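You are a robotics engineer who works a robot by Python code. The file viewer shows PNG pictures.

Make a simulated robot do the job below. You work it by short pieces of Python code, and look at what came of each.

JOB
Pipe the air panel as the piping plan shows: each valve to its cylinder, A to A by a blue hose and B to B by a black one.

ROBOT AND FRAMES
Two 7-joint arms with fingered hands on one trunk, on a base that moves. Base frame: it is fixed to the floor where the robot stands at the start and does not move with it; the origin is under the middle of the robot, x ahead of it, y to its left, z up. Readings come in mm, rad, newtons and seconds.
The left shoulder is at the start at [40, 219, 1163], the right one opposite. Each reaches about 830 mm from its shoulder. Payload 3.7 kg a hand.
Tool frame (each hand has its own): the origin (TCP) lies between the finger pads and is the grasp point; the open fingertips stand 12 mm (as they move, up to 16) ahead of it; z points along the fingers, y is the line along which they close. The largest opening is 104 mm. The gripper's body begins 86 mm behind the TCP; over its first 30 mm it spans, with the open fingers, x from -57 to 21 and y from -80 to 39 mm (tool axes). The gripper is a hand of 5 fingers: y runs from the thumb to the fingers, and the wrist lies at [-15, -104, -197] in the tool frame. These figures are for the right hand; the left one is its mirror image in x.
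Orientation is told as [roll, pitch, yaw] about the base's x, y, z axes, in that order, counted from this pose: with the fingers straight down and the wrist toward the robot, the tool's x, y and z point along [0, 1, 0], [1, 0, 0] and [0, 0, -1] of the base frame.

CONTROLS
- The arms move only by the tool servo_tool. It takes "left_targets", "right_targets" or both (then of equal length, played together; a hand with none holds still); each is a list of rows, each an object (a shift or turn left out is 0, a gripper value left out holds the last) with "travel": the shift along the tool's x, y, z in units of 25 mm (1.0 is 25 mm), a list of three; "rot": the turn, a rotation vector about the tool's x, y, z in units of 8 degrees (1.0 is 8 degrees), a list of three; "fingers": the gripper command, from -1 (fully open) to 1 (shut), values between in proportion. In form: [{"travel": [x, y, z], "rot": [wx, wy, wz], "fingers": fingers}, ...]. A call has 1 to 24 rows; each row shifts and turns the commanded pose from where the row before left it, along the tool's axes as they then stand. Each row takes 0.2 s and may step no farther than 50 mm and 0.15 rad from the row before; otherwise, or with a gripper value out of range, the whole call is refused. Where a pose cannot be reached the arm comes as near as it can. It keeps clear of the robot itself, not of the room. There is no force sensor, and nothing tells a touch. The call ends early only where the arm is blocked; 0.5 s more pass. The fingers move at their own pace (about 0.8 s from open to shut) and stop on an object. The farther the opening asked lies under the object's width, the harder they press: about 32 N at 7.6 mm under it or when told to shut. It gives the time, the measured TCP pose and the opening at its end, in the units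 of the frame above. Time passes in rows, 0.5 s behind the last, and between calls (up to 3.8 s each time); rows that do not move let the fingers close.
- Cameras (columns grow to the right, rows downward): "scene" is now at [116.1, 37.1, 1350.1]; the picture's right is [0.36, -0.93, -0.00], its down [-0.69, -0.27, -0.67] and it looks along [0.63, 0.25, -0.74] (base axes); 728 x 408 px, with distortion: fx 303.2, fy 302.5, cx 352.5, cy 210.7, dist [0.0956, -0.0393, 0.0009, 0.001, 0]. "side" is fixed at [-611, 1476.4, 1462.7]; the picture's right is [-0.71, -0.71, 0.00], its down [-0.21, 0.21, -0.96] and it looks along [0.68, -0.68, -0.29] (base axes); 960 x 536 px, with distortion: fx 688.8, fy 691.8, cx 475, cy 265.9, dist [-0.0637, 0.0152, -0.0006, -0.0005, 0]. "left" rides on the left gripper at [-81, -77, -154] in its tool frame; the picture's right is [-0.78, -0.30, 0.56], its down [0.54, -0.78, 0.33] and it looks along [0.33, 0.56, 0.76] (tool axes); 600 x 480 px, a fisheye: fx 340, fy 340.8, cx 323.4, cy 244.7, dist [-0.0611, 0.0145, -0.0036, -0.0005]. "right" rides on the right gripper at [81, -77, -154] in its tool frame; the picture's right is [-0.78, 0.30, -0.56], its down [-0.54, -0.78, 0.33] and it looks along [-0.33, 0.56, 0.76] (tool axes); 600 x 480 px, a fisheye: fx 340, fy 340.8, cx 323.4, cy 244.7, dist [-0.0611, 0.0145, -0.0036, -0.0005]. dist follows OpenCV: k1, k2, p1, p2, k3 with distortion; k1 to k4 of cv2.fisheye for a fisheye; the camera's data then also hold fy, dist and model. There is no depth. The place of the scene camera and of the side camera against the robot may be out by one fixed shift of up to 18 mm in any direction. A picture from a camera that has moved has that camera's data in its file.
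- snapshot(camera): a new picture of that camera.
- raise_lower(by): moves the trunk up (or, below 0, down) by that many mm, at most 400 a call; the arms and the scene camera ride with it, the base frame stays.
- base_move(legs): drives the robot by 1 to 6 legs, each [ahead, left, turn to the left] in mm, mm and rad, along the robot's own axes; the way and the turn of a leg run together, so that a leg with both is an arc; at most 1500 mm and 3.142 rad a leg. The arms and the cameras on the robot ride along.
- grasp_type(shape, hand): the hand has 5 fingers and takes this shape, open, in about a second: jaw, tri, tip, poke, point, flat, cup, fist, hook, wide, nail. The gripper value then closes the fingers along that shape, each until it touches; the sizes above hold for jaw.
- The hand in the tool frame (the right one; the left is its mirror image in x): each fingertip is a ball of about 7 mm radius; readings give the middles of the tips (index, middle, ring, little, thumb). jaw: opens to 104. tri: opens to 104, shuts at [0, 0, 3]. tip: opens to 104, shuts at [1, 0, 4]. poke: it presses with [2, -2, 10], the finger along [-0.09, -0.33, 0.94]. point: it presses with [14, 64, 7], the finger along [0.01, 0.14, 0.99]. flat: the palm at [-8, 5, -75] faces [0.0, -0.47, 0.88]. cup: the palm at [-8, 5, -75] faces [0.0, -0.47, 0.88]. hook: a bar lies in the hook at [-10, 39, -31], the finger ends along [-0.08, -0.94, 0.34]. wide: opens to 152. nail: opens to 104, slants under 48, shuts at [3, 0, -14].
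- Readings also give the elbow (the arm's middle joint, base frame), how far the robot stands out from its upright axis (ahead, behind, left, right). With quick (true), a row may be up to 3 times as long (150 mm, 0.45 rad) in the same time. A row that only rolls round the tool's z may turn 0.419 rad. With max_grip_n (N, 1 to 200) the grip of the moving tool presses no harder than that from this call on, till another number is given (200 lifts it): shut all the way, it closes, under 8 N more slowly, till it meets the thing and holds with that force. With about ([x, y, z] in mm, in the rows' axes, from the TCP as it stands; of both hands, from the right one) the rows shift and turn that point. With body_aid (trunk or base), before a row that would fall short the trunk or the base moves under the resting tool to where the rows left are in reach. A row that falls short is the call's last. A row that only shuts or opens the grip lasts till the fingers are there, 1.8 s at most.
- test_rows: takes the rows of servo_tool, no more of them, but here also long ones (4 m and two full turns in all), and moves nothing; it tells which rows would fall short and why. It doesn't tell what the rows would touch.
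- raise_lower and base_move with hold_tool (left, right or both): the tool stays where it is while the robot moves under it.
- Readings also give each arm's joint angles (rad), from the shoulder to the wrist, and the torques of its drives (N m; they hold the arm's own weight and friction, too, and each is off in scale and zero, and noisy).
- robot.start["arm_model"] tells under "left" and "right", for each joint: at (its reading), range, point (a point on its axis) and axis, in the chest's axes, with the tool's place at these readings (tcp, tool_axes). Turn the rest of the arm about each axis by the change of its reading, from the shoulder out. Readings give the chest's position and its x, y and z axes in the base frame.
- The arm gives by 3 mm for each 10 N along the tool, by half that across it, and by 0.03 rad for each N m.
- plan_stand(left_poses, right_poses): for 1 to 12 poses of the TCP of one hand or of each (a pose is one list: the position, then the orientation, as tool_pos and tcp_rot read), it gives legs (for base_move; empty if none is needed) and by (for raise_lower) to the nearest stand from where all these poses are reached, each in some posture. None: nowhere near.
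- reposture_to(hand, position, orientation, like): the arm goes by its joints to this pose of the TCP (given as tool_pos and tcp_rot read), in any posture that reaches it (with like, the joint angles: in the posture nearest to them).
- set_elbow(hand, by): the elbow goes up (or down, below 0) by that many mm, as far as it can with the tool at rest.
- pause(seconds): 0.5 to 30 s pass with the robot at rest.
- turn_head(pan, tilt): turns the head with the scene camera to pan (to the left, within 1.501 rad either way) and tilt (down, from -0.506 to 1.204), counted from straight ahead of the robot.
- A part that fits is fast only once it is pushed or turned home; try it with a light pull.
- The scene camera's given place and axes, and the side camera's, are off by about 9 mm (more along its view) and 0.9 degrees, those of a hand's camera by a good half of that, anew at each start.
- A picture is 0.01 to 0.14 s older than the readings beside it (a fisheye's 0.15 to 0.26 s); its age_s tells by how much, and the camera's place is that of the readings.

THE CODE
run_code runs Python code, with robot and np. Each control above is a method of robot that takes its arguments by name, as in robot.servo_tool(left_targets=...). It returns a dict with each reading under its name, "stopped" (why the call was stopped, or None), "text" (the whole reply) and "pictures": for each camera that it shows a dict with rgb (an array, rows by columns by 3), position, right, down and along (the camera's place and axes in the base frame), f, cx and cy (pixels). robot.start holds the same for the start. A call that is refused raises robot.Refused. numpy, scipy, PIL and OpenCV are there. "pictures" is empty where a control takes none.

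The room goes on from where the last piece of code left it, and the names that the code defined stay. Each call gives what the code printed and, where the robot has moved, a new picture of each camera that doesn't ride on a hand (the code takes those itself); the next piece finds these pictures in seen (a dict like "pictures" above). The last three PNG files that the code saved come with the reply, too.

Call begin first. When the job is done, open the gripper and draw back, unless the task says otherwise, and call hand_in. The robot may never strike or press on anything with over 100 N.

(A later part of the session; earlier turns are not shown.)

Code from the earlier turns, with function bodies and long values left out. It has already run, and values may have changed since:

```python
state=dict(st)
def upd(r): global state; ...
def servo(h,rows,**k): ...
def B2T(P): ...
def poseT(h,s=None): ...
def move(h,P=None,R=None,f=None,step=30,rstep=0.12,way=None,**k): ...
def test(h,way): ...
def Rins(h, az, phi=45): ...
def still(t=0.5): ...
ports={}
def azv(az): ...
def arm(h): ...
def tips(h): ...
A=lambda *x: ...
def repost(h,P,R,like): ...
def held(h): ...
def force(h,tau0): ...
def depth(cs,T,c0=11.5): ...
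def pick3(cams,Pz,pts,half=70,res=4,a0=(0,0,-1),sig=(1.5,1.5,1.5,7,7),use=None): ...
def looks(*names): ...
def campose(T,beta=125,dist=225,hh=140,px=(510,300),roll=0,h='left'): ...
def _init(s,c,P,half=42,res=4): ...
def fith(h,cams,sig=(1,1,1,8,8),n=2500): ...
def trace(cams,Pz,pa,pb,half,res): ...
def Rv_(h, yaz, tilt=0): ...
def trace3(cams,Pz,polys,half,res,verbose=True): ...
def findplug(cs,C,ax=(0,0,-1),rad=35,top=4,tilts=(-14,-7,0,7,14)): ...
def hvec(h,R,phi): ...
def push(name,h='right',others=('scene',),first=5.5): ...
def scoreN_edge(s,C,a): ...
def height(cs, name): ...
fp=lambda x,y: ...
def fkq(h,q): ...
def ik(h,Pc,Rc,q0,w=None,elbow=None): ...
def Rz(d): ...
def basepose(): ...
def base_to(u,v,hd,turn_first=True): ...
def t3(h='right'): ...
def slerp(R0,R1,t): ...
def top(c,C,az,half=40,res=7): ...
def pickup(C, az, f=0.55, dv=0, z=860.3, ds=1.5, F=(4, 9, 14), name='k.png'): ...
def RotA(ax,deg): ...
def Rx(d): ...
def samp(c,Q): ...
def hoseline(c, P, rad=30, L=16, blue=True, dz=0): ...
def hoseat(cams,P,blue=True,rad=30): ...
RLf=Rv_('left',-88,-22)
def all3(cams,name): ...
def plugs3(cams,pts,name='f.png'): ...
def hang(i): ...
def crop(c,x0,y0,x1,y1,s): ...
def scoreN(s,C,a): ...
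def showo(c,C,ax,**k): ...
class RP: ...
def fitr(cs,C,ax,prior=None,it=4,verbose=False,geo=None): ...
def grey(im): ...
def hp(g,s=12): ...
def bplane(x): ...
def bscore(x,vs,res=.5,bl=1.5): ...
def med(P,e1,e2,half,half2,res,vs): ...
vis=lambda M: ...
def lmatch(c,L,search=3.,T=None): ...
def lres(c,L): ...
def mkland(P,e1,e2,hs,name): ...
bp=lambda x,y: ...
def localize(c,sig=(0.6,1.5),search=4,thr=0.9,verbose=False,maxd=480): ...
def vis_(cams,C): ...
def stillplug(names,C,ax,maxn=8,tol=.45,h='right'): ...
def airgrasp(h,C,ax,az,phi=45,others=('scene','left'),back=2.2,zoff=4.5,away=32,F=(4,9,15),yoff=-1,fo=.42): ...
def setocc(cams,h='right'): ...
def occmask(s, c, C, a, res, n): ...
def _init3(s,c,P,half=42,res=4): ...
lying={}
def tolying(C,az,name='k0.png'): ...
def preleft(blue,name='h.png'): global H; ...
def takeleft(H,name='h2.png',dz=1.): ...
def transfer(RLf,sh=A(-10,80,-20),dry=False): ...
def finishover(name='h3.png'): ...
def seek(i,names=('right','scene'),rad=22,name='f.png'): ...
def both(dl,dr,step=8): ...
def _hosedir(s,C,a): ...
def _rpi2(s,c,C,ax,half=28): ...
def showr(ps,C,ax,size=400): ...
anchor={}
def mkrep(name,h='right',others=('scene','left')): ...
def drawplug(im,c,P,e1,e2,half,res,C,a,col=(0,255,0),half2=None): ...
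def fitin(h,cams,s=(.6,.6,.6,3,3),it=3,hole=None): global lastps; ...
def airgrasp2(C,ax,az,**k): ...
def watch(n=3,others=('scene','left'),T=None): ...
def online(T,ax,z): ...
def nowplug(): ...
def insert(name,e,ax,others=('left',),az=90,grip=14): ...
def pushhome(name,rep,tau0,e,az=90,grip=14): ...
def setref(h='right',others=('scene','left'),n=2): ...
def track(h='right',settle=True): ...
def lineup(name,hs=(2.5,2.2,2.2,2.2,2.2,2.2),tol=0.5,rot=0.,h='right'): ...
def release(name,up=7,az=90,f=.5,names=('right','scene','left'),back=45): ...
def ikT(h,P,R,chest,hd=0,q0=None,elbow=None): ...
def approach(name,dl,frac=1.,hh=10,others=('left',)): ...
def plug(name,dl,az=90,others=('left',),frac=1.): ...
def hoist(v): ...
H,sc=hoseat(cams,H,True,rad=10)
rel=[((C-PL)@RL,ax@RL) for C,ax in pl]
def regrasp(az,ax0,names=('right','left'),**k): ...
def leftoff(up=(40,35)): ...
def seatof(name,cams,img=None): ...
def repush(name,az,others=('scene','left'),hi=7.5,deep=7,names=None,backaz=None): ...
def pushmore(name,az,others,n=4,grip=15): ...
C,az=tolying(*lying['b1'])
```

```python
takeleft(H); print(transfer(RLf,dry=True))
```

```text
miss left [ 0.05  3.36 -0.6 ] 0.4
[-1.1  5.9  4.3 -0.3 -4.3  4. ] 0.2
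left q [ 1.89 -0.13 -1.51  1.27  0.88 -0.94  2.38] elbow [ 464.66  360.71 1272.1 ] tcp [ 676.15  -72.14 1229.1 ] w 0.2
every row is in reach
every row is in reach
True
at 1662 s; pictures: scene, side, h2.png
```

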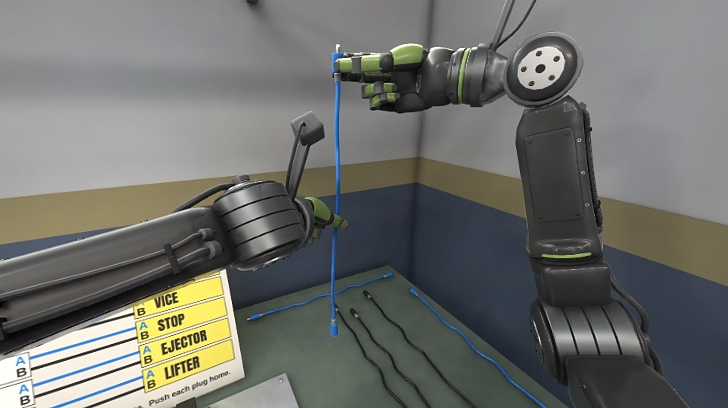

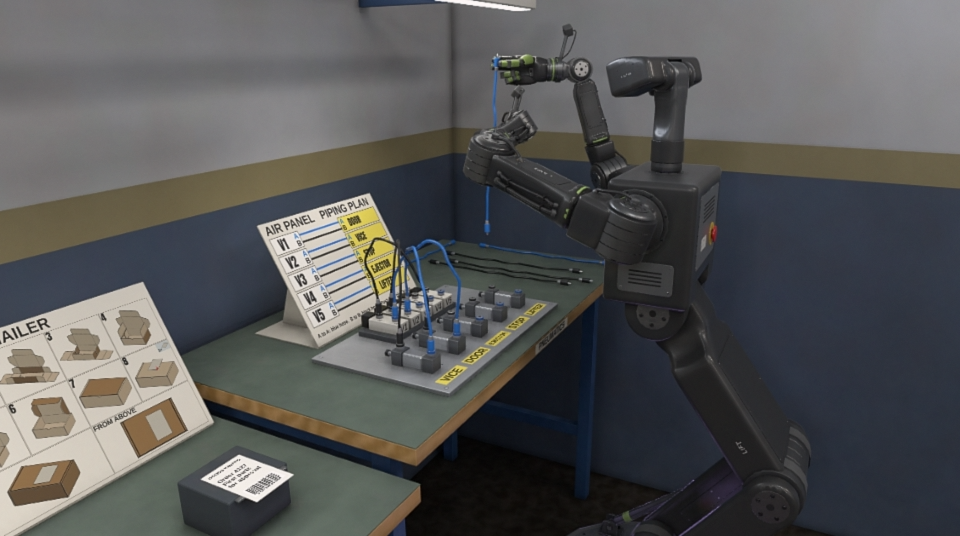

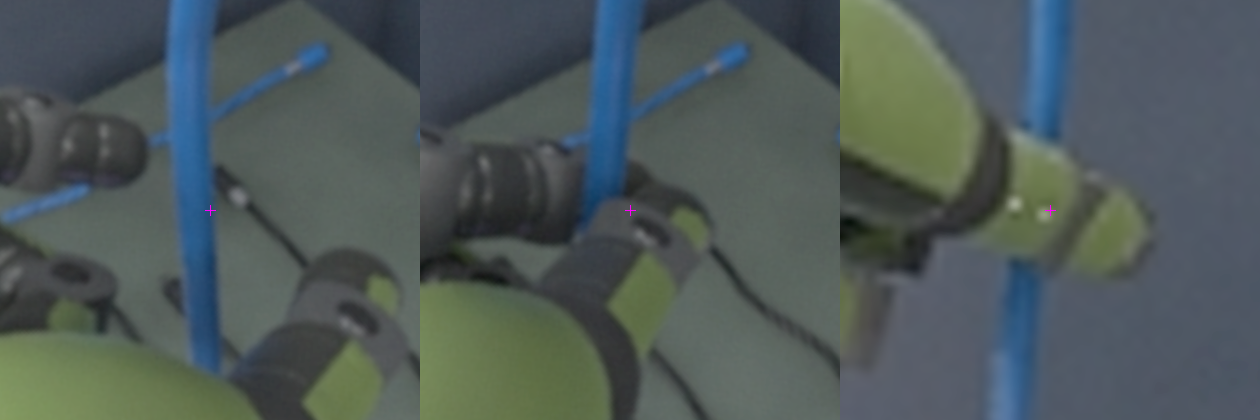

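```python
def finishover(name='h3.png'):
    transfer(RLf); upd(robot.turn_head(pan=0,tilt=.75))
    servo('right',[{'fingers':.4},{},{}]); P,R=poseT('right')
    move('right',way=[(P+A(-10,-60,10),R),(A(540,-90,1160),RotA([0,1,0],-50)@Rins('right',80,70))]); arm('right')
    if B2T(state['right_elbow'])[2]>1060: upd(robot.set_elbow(hand='right',by=float(1000-B2T(state['right_elbow'])[2]))); arm('right')
    move('right',A(610,-90,1080),Rins('right',88,45)); arm('right')
    if B2T(state['right_elbow'])[2]>1100: upd(robot.set_elbow(hand='right',by=float(1060-B2T(state['right_elbow'])[2]))); arm('right')
    upd(robot.grasp_type(shape='tip',hand='right')); servo('right',[{'fingers':.42},{}],max_grip_n=4)
    cams=looks('left','right','scene'); all3(cams,name); return cams
cams=finishover()
```

```text
[  8.7   9.1   5.2  -9.1   8.    4.1   0.7 -12.1   3.5]
left q [ 1.85 -0.11 -1.36  0.69  2.29 -1.1  -0.76] elbow [ 468.92  371.22 1264.4 ] tcp [ 663.47    7.45 1210.1 ] w 0.2
right q [ 0.32 -0.03  0.46  1.8   2.56 -1.56 -1.  ] elbow [286.17 -12.1  874.2 ] tcp [ 471.52    4.85 1154.6 ] w 4.6
right q [-0.02  0.61  0.57  2.05  2.18 -0.83 -0.2 ] elbow [ 181.12 -201.77  915.9 ] tcp [ 539.77  -89.32 1160.3 ] w 30.5
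right q [ 0.64  1.3  -0.32  1.85  1.76 -1.03  0.67] elbow [ 240.3  -317.74 1108.6 ] tcp [ 612.61  -90.15 1081.1 ] w 30.5
right q [ 0.53  1.11 -0.06  1.85  1.61 -1.24  0.69] elbow [ 259.42 -296.92 1057.  ] tcp [ 612.54  -89.71 1080.7 ] w 30.5
at 1681 s; pictures: scene, side, h3.png
```

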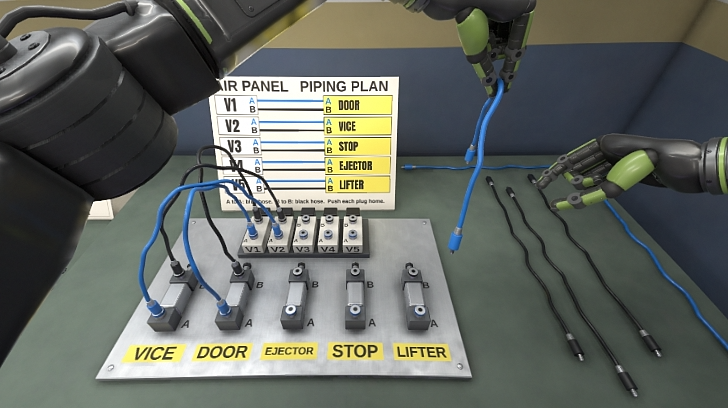

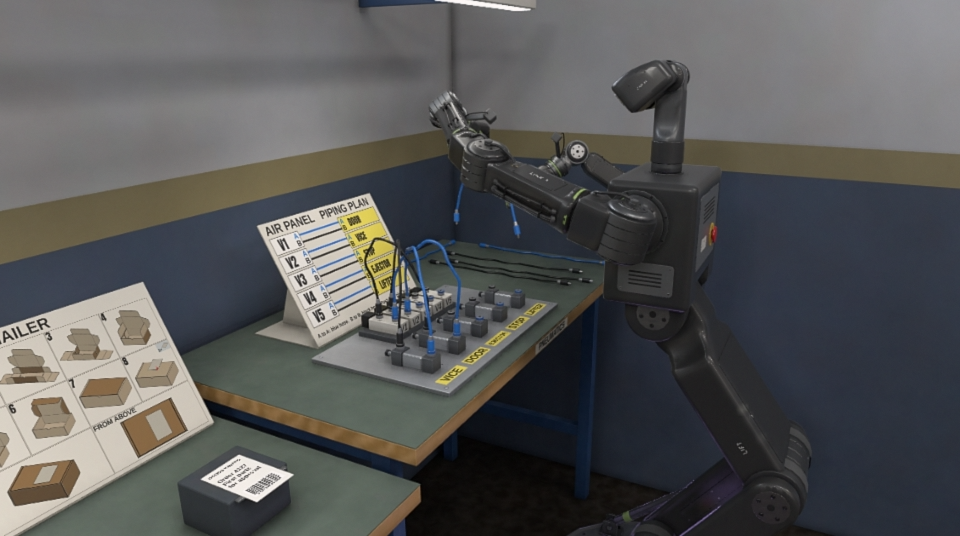

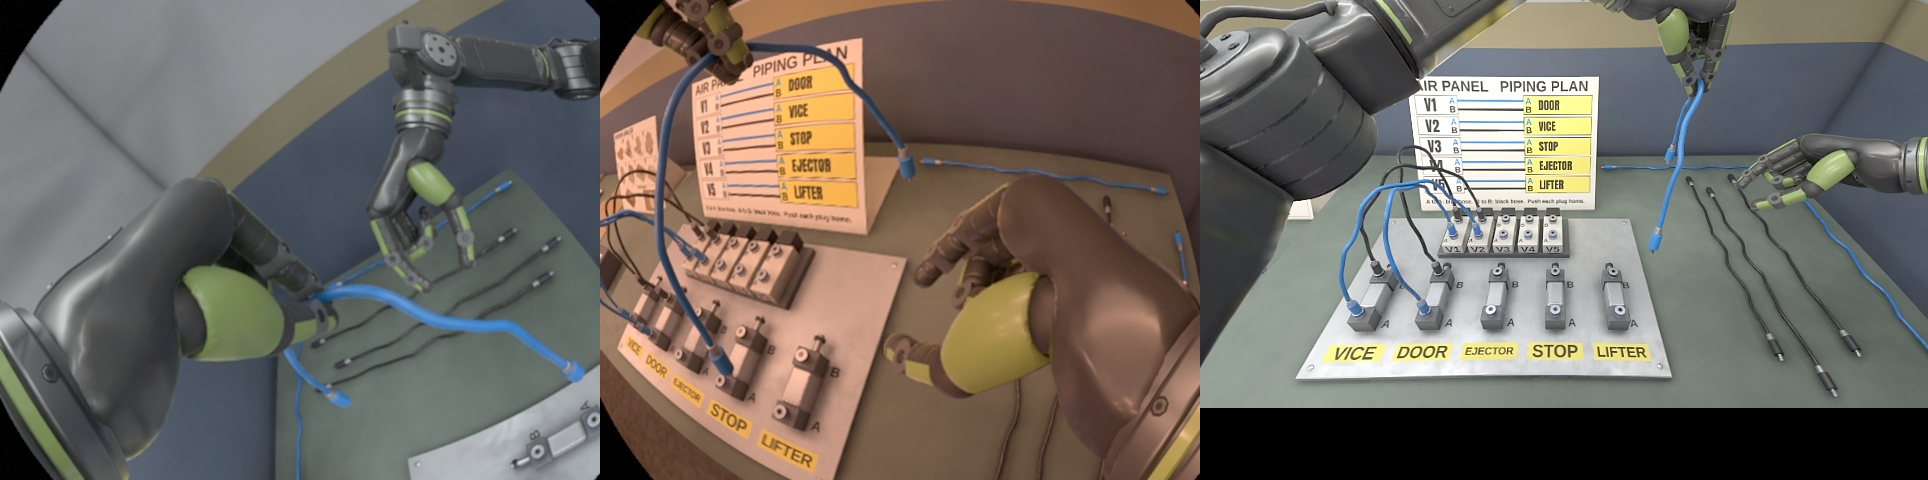

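```python
def arch(cams,pts):
    global rel,haz
    pl=plugs3(cams,pts); PL,RL=poseT('left'); rel=[((C-PL)@RL,ax@RL) for C,ax in pl]
    d=pl[1][0]-pl[0][0]; haz=np.degrees(np.arctan2(d[1],d[0]))-np.degrees(np.arctan2(RL[1,1],RL[0,1])); print('span',np.linalg.norm(d),'hose az minus left yaw',haz)
def planleft(vn,cn,h=46,tilt=-20,dyaw=0,out=0):
    d=ports[vn]-ports[cn]; a=np.degrees(np.arctan2(d[1],d[0])); Rt=Rv_('left',a-haz+dyaw,tilt); Pt=ports[vn]+A(0,0,h)+out*azv(a)-Rt@rel[1][0]
    print('yaw',a-haz+dyaw,'left',Pt,'far',Pt+Rt@rel[1][0],Rt@rel[1][1],'near',Pt+Rt@rel[0][0],Rt@rel[0][1],'port',ports[cn],'mid',(ports[vn]+ports[cn])/2); return Pt,Rt
arch(cams,[[(572,371),(123,364),(455,240)],[(340,399),(306,167),(470,155)]])
Pt,Rt=planleft('V3A','STOPA',out=8)
print(test('left',[(A(640,120,1230),slerp(poseT('left')[1],Rt,.5)),(A(Pt[0],Pt[1],1200),Rt),(Pt,Rt),(Pt+A(0,0,-35),Rt)])[:200])
```

```text
[ 547.43   48.8  1049.91] [-0.34  0.14 -0.93] [67, 95, 115] rel left [-115.9    41.1  -160.79] 202.42282662849118
[ 767.07  -31.31 1044.61] [-0.06  0.05 -1.  ] [72, 80, 108] rel left [ 103.74  -39.   -166.09] 199.67248889505808
span 233.85407490138397 hose az minus left yaw 67.95180817263575
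yaw -35.010804249700996 left [ 608.74  229.63 1124.87] far [697.64 291.64 957.18] [-0.11 -0.   -0.99] near [501.5  164.61 965.98] [-0.34 -0.17 -0.92] port [528.89 182.3  903.02] mid [609.91 234.8  907.1 ]
every row is in reach
left fingertips at the last pose, as now bent (base frame): [[522.0, 395.0, 1086.0], [496.0, 413.0, 1139.0], [498.0, 430.0, 1145.0], [498.0, 442.0, 1150.0], [513.0, 399.0, 1084.0
at 1681 s; pictures: scene, side, f.png
```

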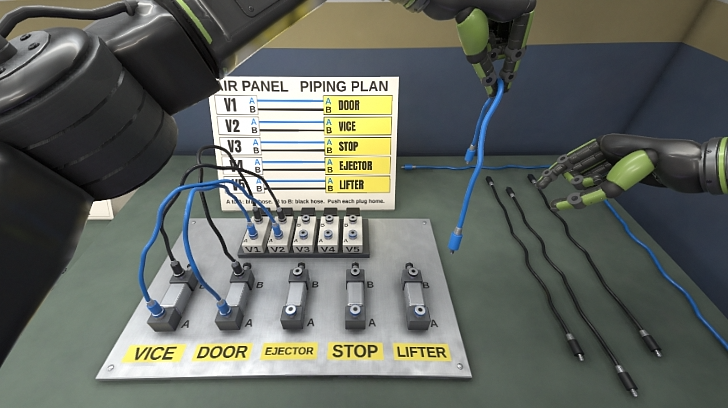

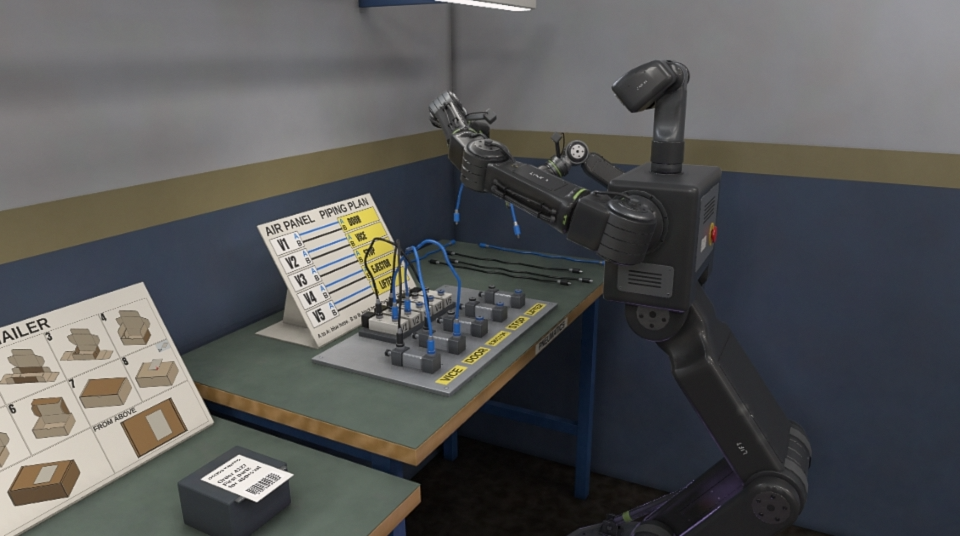

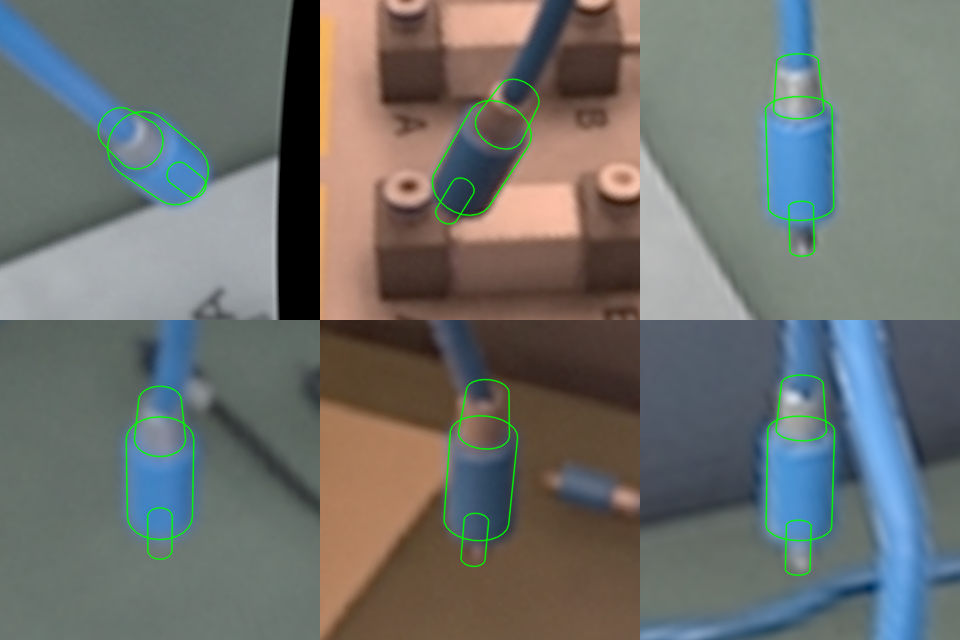

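```python
move('left',way=[(A(640,120,1230),slerp(poseT('left')[1],Rt,.5)),(A(Pt[0],Pt[1],1200),Rt)],step=14,rstep=.05); 
base_to(160,240,0)
Pl=poseT('left')[0]; print(Pl)
move('left',way=[(A(Pt[0],Pt[1],1200),Rt),(Pt,Rt)],step=12); arm('left')
T=ports['V3A']
for az in (115,123,130):
    print(az,test('right',[(T+A(0,0,90)-90*azv(az),Rins('right',az,45)),(T+A(0,0,12),Rins('right',az,45))]).split('\n')[0][:200], ikT('right',T+A(0,0,12),Rins('right',az,45),basepose()[0]))
cams=looks('right','scene','left'); all3(cams,'a.png')
```

```text
base (array([ 161.05,  242.2 , 1169.2 ]), np.float64(0.18107895469175456)) [529.0, 338.0, 460.0, 575.0]
[ 643.12  267.87 1197.2 ]
miss left [ 3.93 -0.5  -0.83] 0.2
left q [ 2.41  0.52 -2.1   2.17  1.05 -0.65  1.47] elbow [ 393.92  605.07 1373.4 ] tcp [ 604.81  230.13 1125.7 ] w 0.2
115 every row is in reach (array([ 0.96,  0.41, -1.  ,  1.44,  1.39, -0.86,  0.53]), np.float64(0.0), array([ 447.96,  -91.75, 1009.45]))
123 every row is in reach (array([ 0.98,  0.35, -0.96,  1.3 ,  1.54, -0.97,  0.28]), np.float64(0.0), array([ 456.2 ,  -74.93, 1011.86]))
130 every row is in reach (array([ 1.02,  0.3 , -0.94,  1.17,  1.65, -1.07,  0.09]), np.float64(0.0), array([ 465.73,  -58.27, 1018.93]))
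at 1691 s; pictures: scene, side, a.png
```

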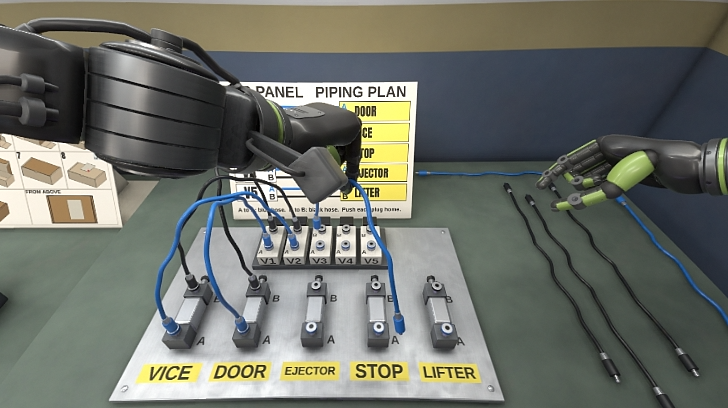

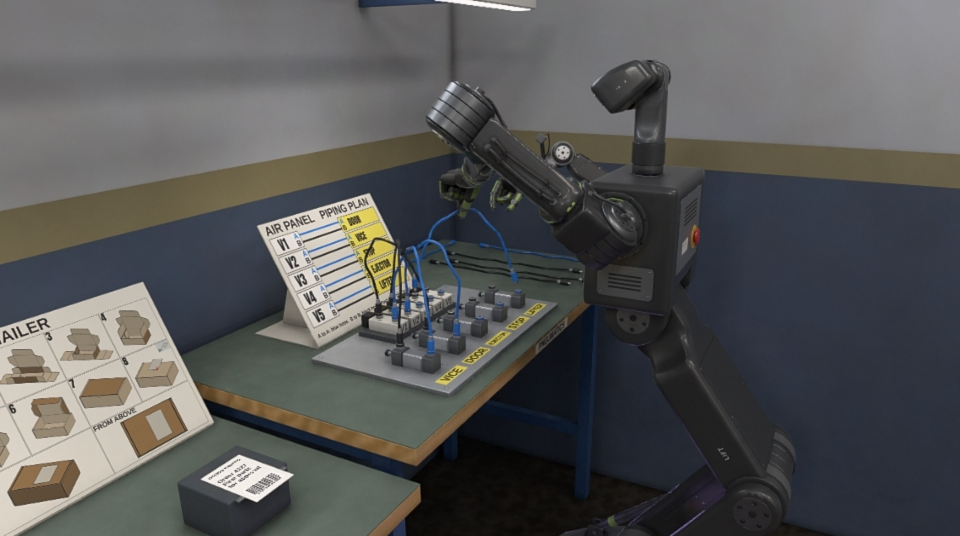

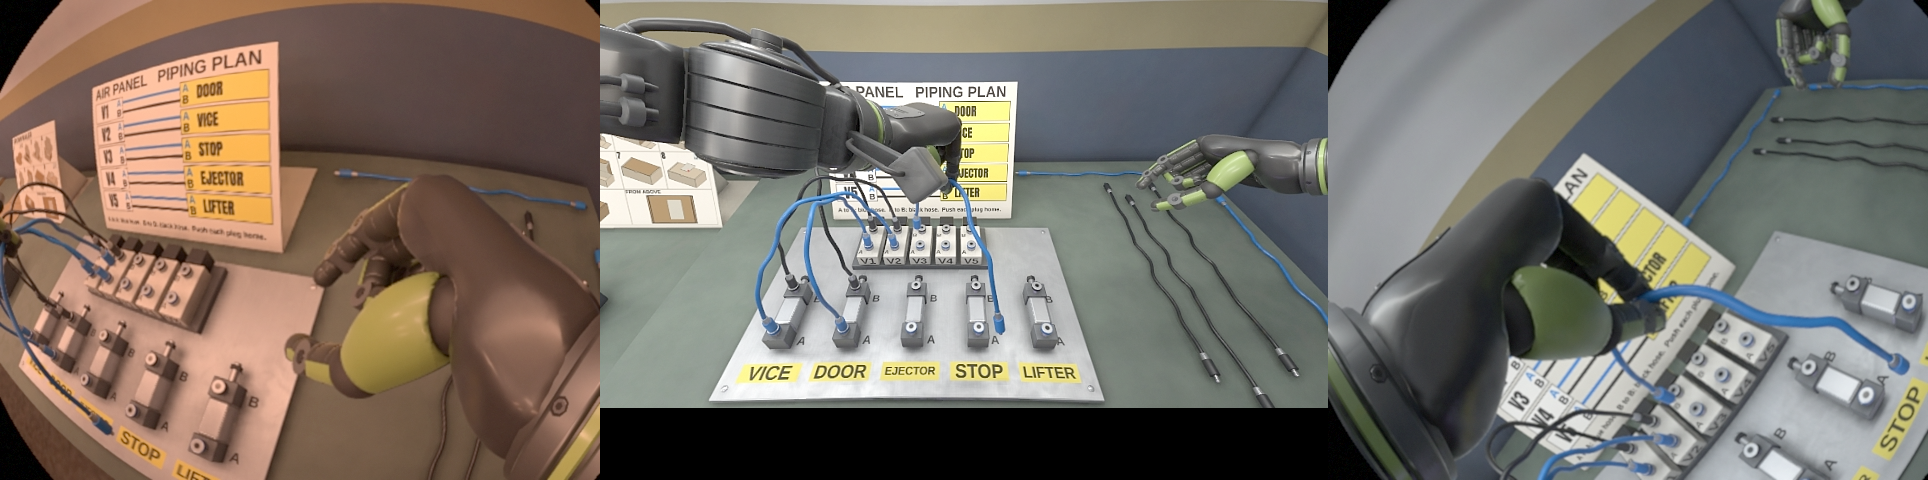

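```python
az=128
move('right',way=[(A(700,60,1050),Rins('right',110,45)),(T+A(0,0,75)-85*azv(az),Rins('right',az,45))],step=25); arm('right'); still(1)
C,ax=seek(1,names=('right','scene','left'),rad=13)
```

```text
miss right [ 3.27 -0.8   0.78] 0.3
right q [ 1.08  0.26 -0.6   1.01  1.51 -1.37  0.02] elbow [ 480.47  -46.93 1039.  ] tcp [739.98 221.11 985.4 ] w 28.9
expected [695.23 291.94 957.06] [-0.11 -0.   -0.99] found [699.52 290.36 959.24] [-0.02 -0.03 -1.  ] [98, 82, 69]
[699.24 290.68 957.95] [ 0.01  0.   -1.  ] [0.62, 0.62, 0.46]
at 1696 s; pictures: scene, side, e_f.png, f.png
```

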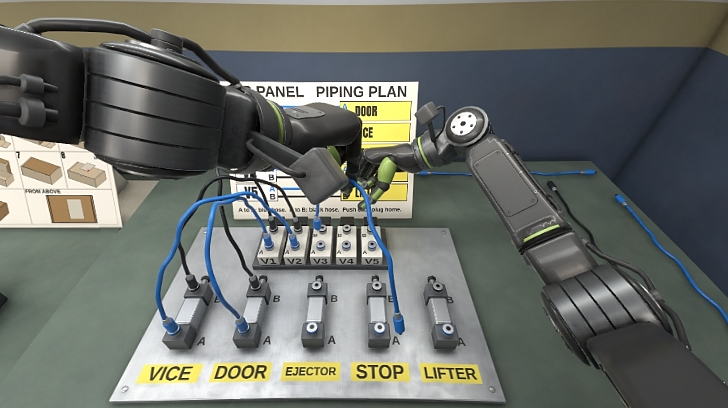

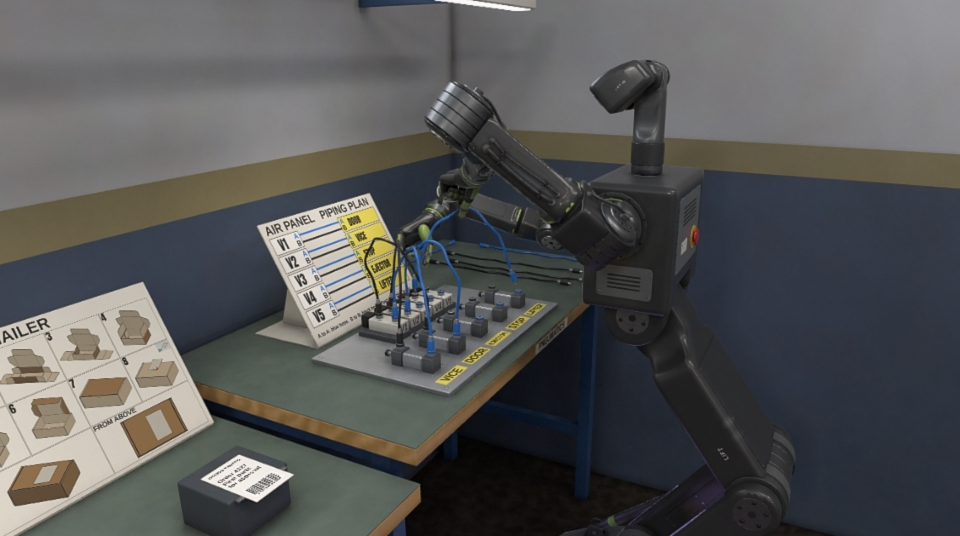

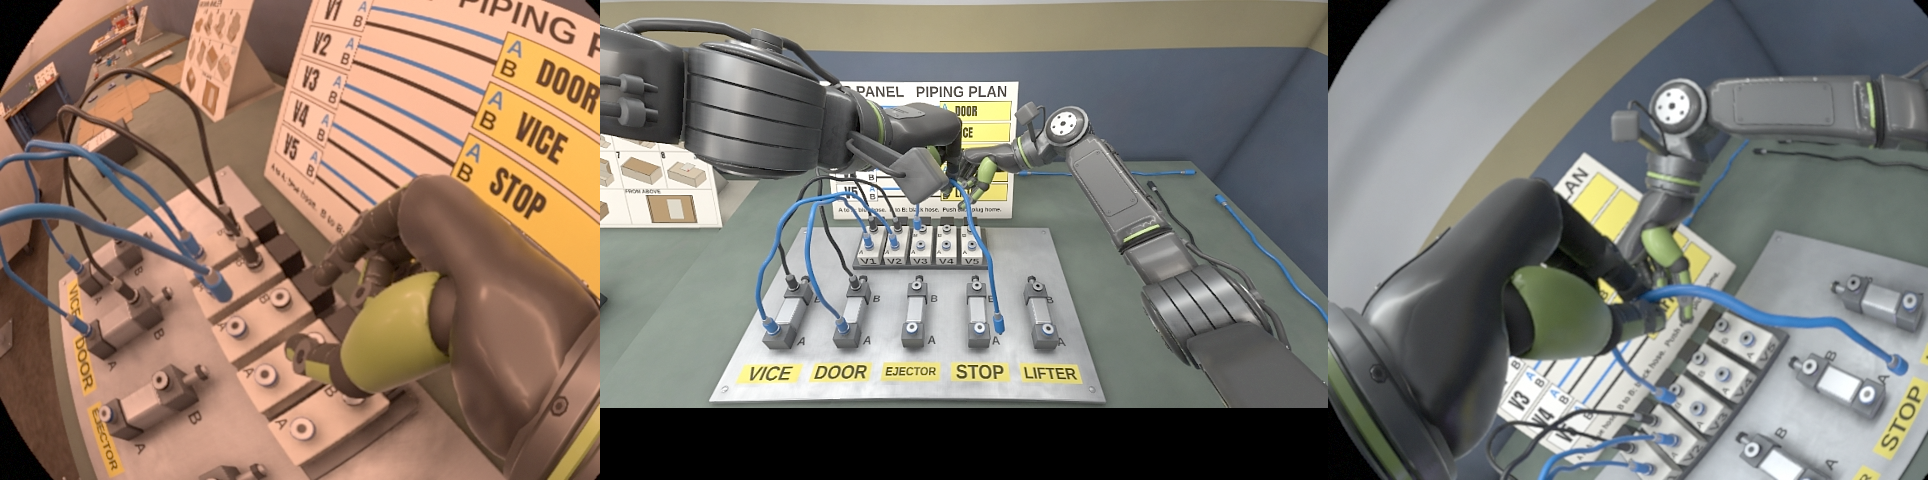

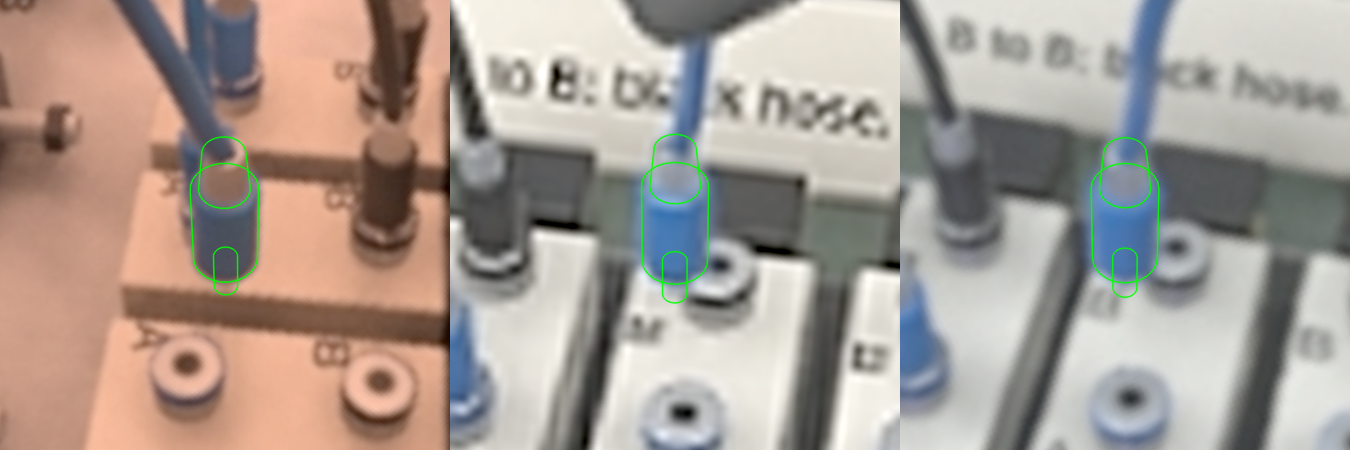

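```python
ok=airgrasp2(C,ax,az,others=('scene','left'),zoff=5.2,back=2.8,F=(4,8,11)); print(ok); arm('right')
if ok: ok=plug('V3A',dl=A(4,4,-28),az=az,others=('left',),frac=1); print(ok)
```

```text
near [699.4  290.98 957.99] (array([21.9 , -3.96, 31.77]), 45.1, -0.9) [0.75, 0.64, 0.45]
in [699.41 290.81 957.63] (array([-1.63, -0.3 ,  6.98]), 45.6, 0.1) [0.66, 0.64, 0.41]
F 4 [  0.4  10.7   4.1   0.  -15.3   3.5] 6.8
F 8 [  0.9   9.    3.8   0.5 -13.8   3.5] 6.8
F 11 [  2.4   9.2   4.2   0.5 -13.8   3.5] 6.7
held [array([-1.11, -1.73,  8.64]), 45.3, 2.8] [0.84, 0.74, 0.42]
anchor 5.33521476933866
True
right q [ 0.96  0.21 -0.66  1.23  1.41 -1.25  0.18] elbow [ 467.07  -33.31 1004.6 ] tcp [701.36 288.03 963.5 ] w 5.2
ref 1706.9 [-0.07 -0.03 -1.  ] [array([-0.57, -2.13,  8.36]), 44.2, -1.3] [0.44, 0.46] [ 2.47 -2.03  5.23] -4.4
ref 1707.5 [-0.09 -0.04 -1.  ] [array([-0.21, -2.36,  8.43]), 44.1, -2.2] [0.51, 0.5] [ 2.83 -2.19  5.3 ] -4.4
start [-0.08 -0.04 -1.  ] [array([-0.29, -2.31,  8.46]), 44.3, -2.2] [0.53] [-3.62 -0.09 11.6 ]
1708.8 [-0.08 -0.04 -1.  ] [44.4, -1.9] [0.45] off line [ 0.   -0.64  4.12]
1709.9 [-0.07 -0.04 -1.  ] [44.7, -1.6] [0.48] off line [ 0.65 -0.3   2.36]
1710.7 [-0.07 -0.04 -1.  ] [44.7, -1.7] [0.46] off line [ 0.61 -0.35  2.46]
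1711.5 [-0.08 -0.06 -1.  ] [45.6, -2.7] [0.48] off line [ 0.55 -0.6   2.29]
1712.6 [-0.11 -0.06 -0.99] [44.4, -4.4] [0.4] off line [-1.4   0.48  3.2 ]
1713.6 [-0.09 -0.02 -1.  ] [43.5, -1.9] [0.52] off line [0.78 1.81 1.8 ]
False
at 1714 s; pictures: scene, side, g.png, r.png, l.png
```

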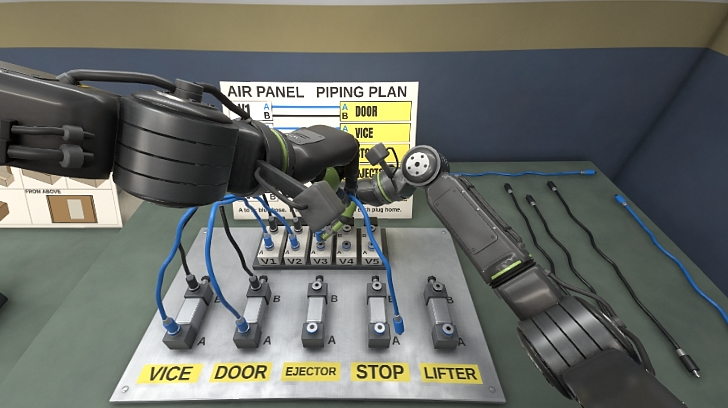

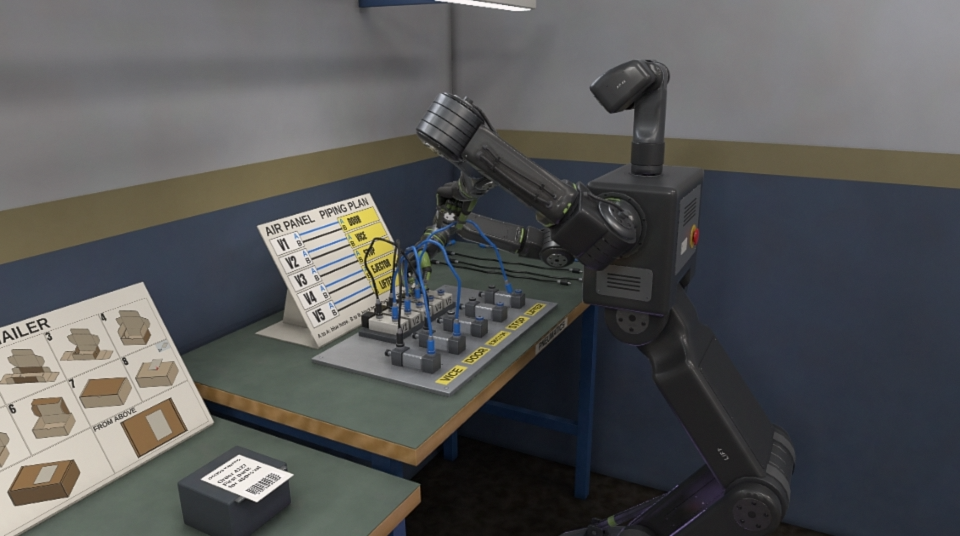

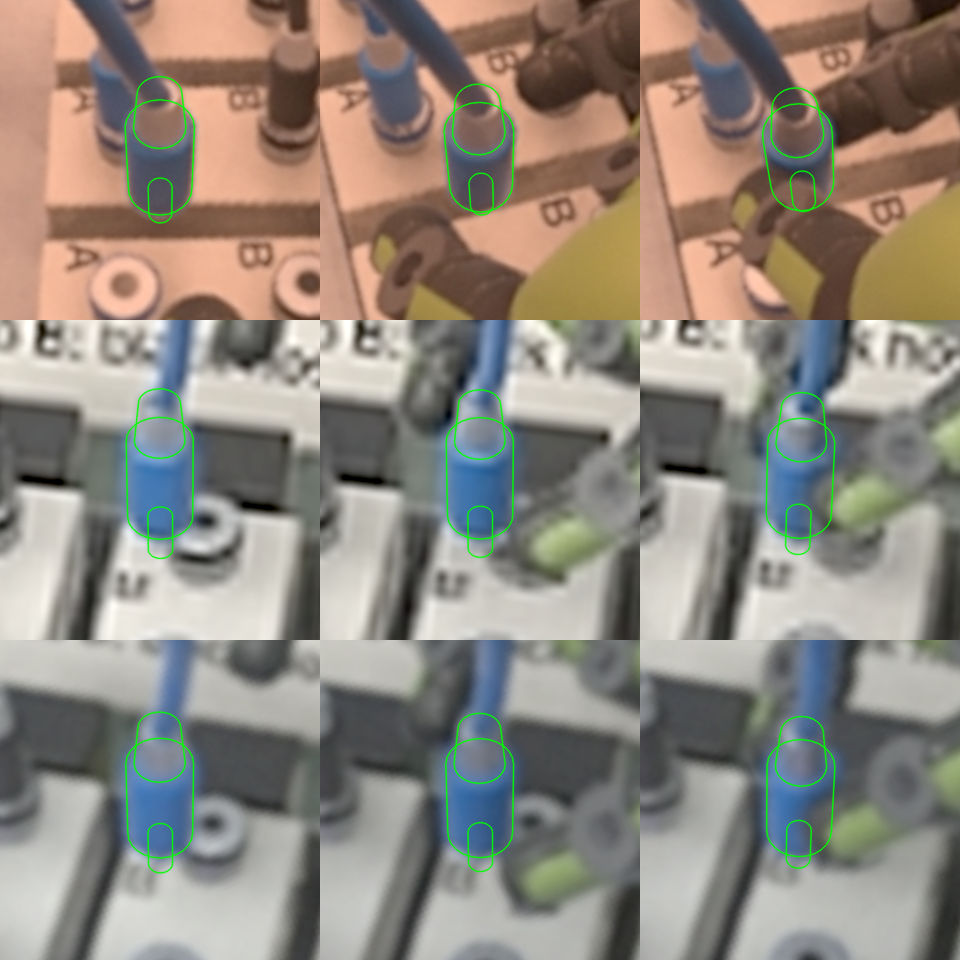

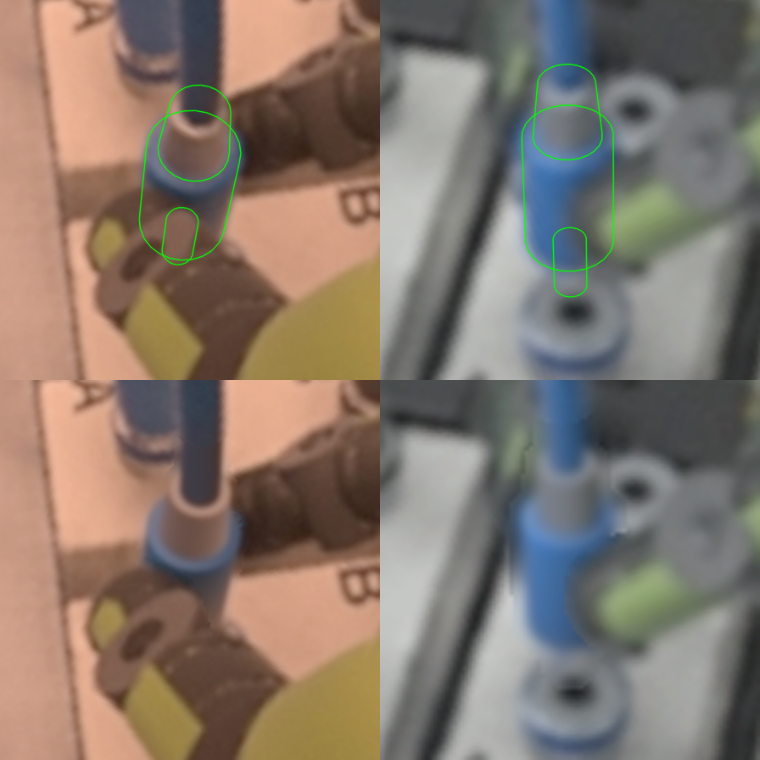

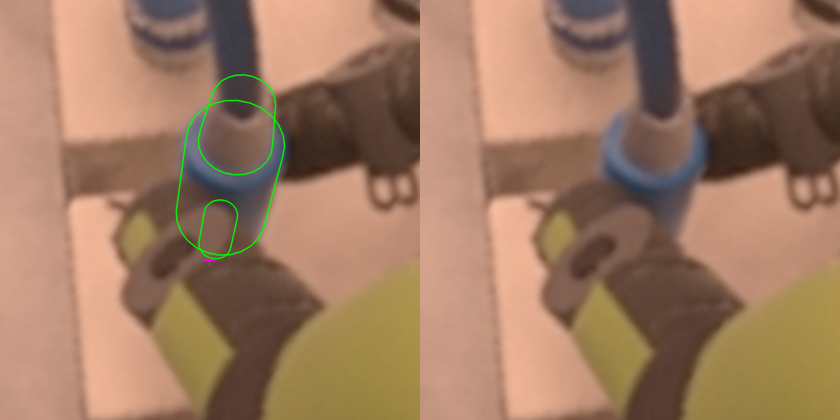

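```python
print(tips('right')[0].ravel(),state['right_grip_width']); arm('right')
anchor['right']=None
setref(others=('left',)); e,ax=lineup('V3A',tol=.7)
if np.hypot(*e[:2])<.8: print(insert('V3A',e,ax,others=('left',),az=az))
```

```text
[  1.    7.7   3.6   1.6 -14.2   2.6] 6.8
right q [ 0.95  0.2  -0.67  1.18  1.41 -1.27  0.17] elbow [ 460.53  -26.3  1000.2 ] tcp [699.55 286.91 937.1 ] w 6.8
ref 1714.2 [-0.08 -0.06 -1.  ] [array([-0.85, -3.1 ,  7.96]), 45.3, -2.8] [0.41, 0.5] [ 2.65 -2.86  4.49] -4.9
ref 1714.8 [-0.08 -0.06 -1.  ] [array([-0.75, -3.08,  7.81]), 45.3, -2.6] [0.44, 0.46] [ 2.75 -2.86  4.34] -4.9
start [-0.08 -0.05 -1.  ] [array([-0.79, -3.07,  7.89]), 45.2, -2.6] [0.4] [1.   0.18 1.9 ]
1715.6 [-0.08 -0.05 -1.  ] [45.2, -2.6] [0.41] off line [0.77 0.03 1.89]
1716.5 [-0.08 -0.05 -1.  ] [44.9, -2.7] [0.47] off line [-0.17 -0.55  1.72]
a by hand [-0.63 -0.69 -1.2 ] seen [-0.2  -0.41 -1.15] ax [-0.07 -0.04 -1.  ] [array([-0.71, -2.94,  7.82]), 45.0, -1.5] F [-0.81 -0.15 -1.44] [  1.    7.7   3.6   1.6 -14.2   2.6]
a2 by hand [ 0.41 -0.1  -3.15] seen [-0.28 -0.28 -2.54] ax [-0.08 -0.04 -1.  ] [array([-0.25, -3.39,  7.49]), 44.4, -2.2] F [-0.42  0.14 -4.37] [  1.    7.7   3.6   1.2 -14.7   3.1]
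p0 by hand [-0.14 -0.31 -4.71] seen [-0.25 -0.02 -4.39] ax [-0.08 -0.03 -1.  ] [array([ 0.08, -3.29,  7.47]), 44.2, -1.8] F [-1.06 -0.14 -8.12] [  1.    7.7   3.6   1.2 -14.7   3.1]
p1 by hand [-1.21 -0.4  -9.51] seen [-0.14 -0.07 -8.99] ax [-0.02 -0.01 -1.  ] [array([ 0.56, -3.44,  7.13]), 45.6, 1.6] F [-1.74 -0.37 -9.84] [  0.6   6.8   4.3   1.2 -14.7   3.1]
p2 by hand [  0.57  -1.63 -12.24] seen [ 0.03 -0.14 -9.63] ax [ 0.   -0.01 -1.  ] [array([ 3.59, -3.4 ,  6.49]), 46.1, 2.5] F [ -2.96   1.19 -11.02] [  1.1   5.4   3.2   0.6 -14.6   2.8]
True
at 1724 s; pictures: scene, side, r.png, l.png, p.png
```

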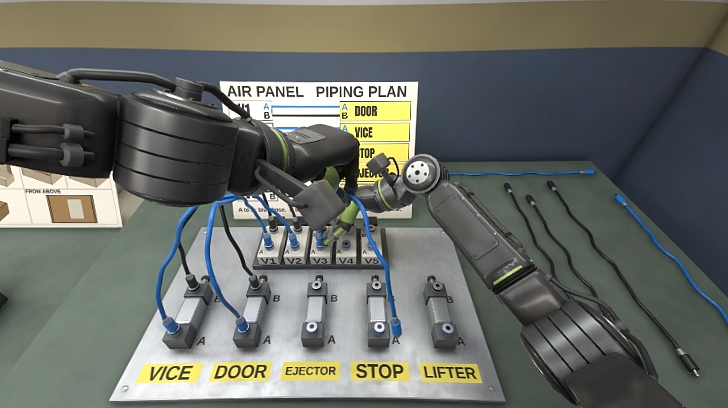

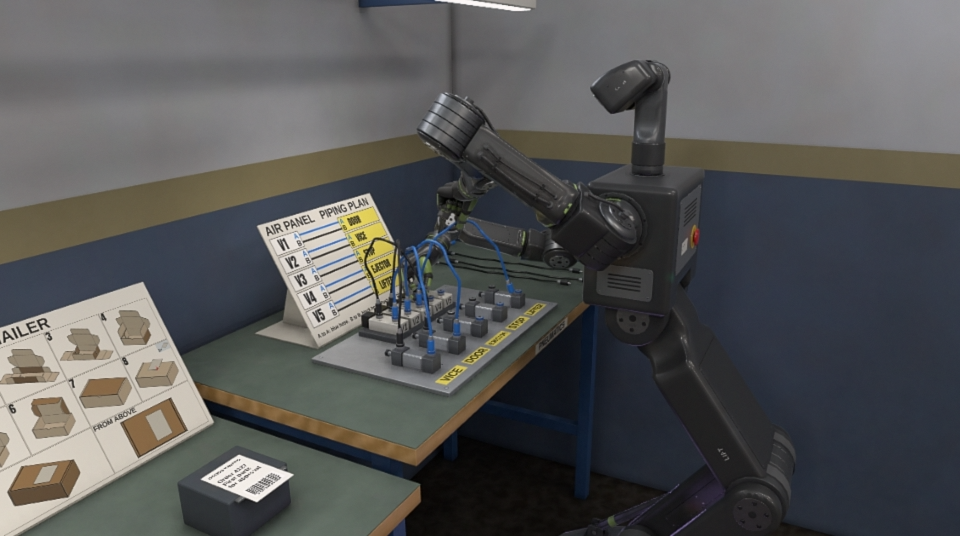

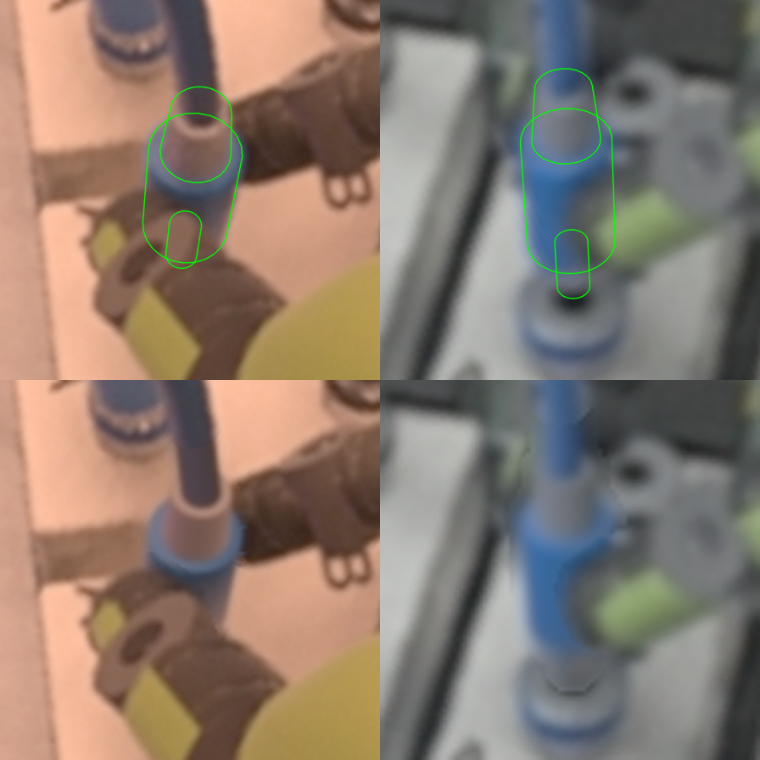

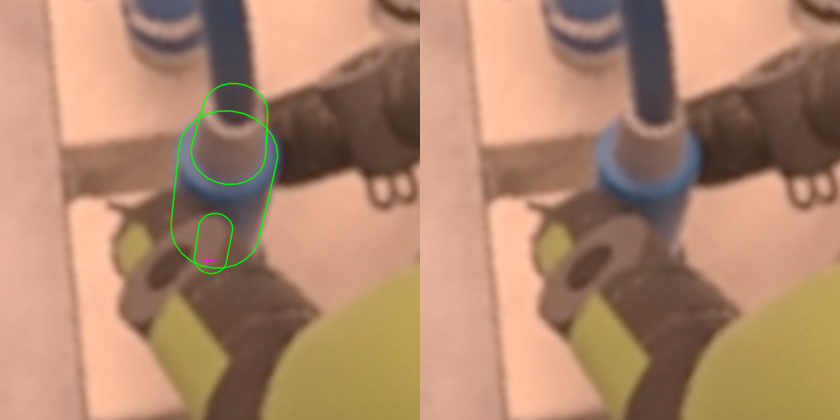

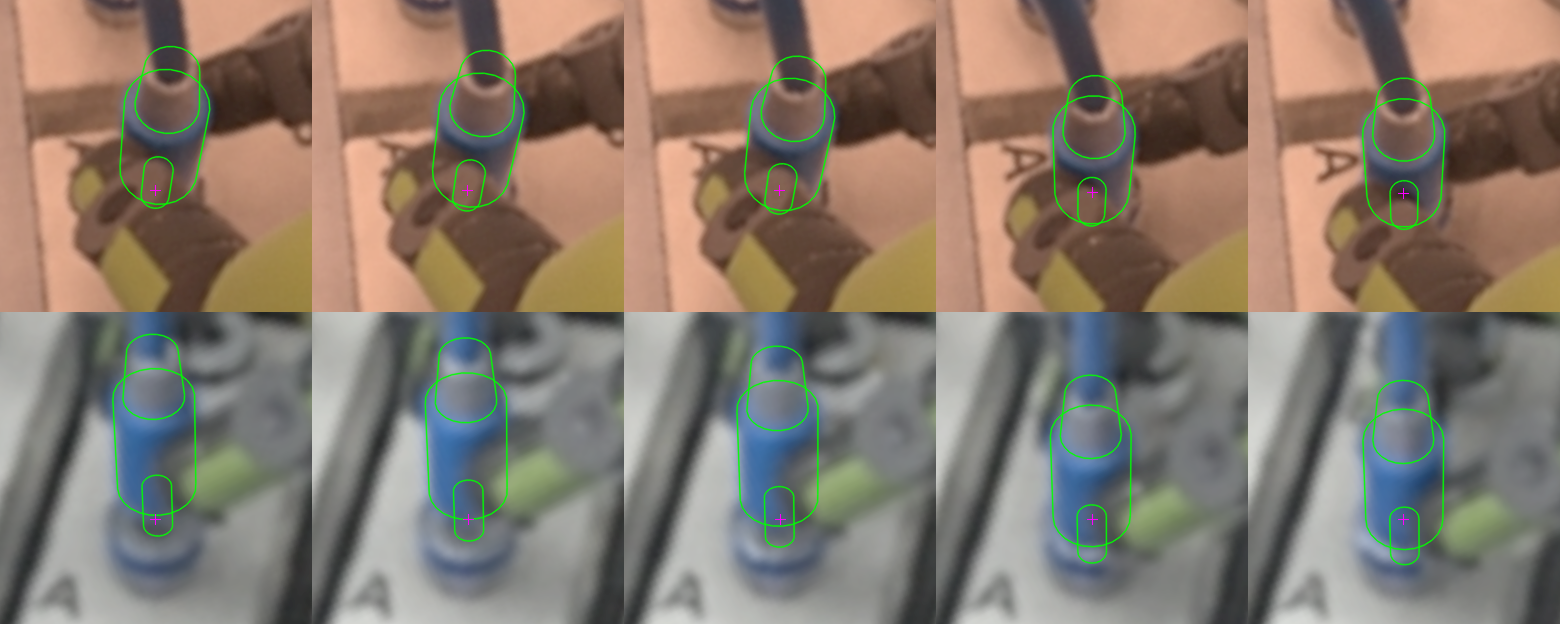

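```python
cams=release('V3A',up=3,az=az,names=('right','scene','left'))
upd(robot.set_elbow(hand='right',by=50)); arm('right')
T=ports['STOPA']; print(hang(0),T,poseT('left')[0])
```

```text
V3A seated [-0.03 -0.06 10.32] [ 0.   -0.01 -1.  ] [0.45, 0.86, 0.47]
right q [ 1.2   0.38 -1.13  1.05  1.9  -1.07  0.04] elbow [ 480.73  -77.54 1069.  ] tcp [722.7  250.45 947.2 ] w 25.8
(array([504.15, 169.3 , 938.2 ]), array([-0.35, -0.17, -0.92])) [528.89 182.3  903.02] [ 611.82  234.57 1096.7 ]
at 1729 s; pictures: scene, side, s.png
```

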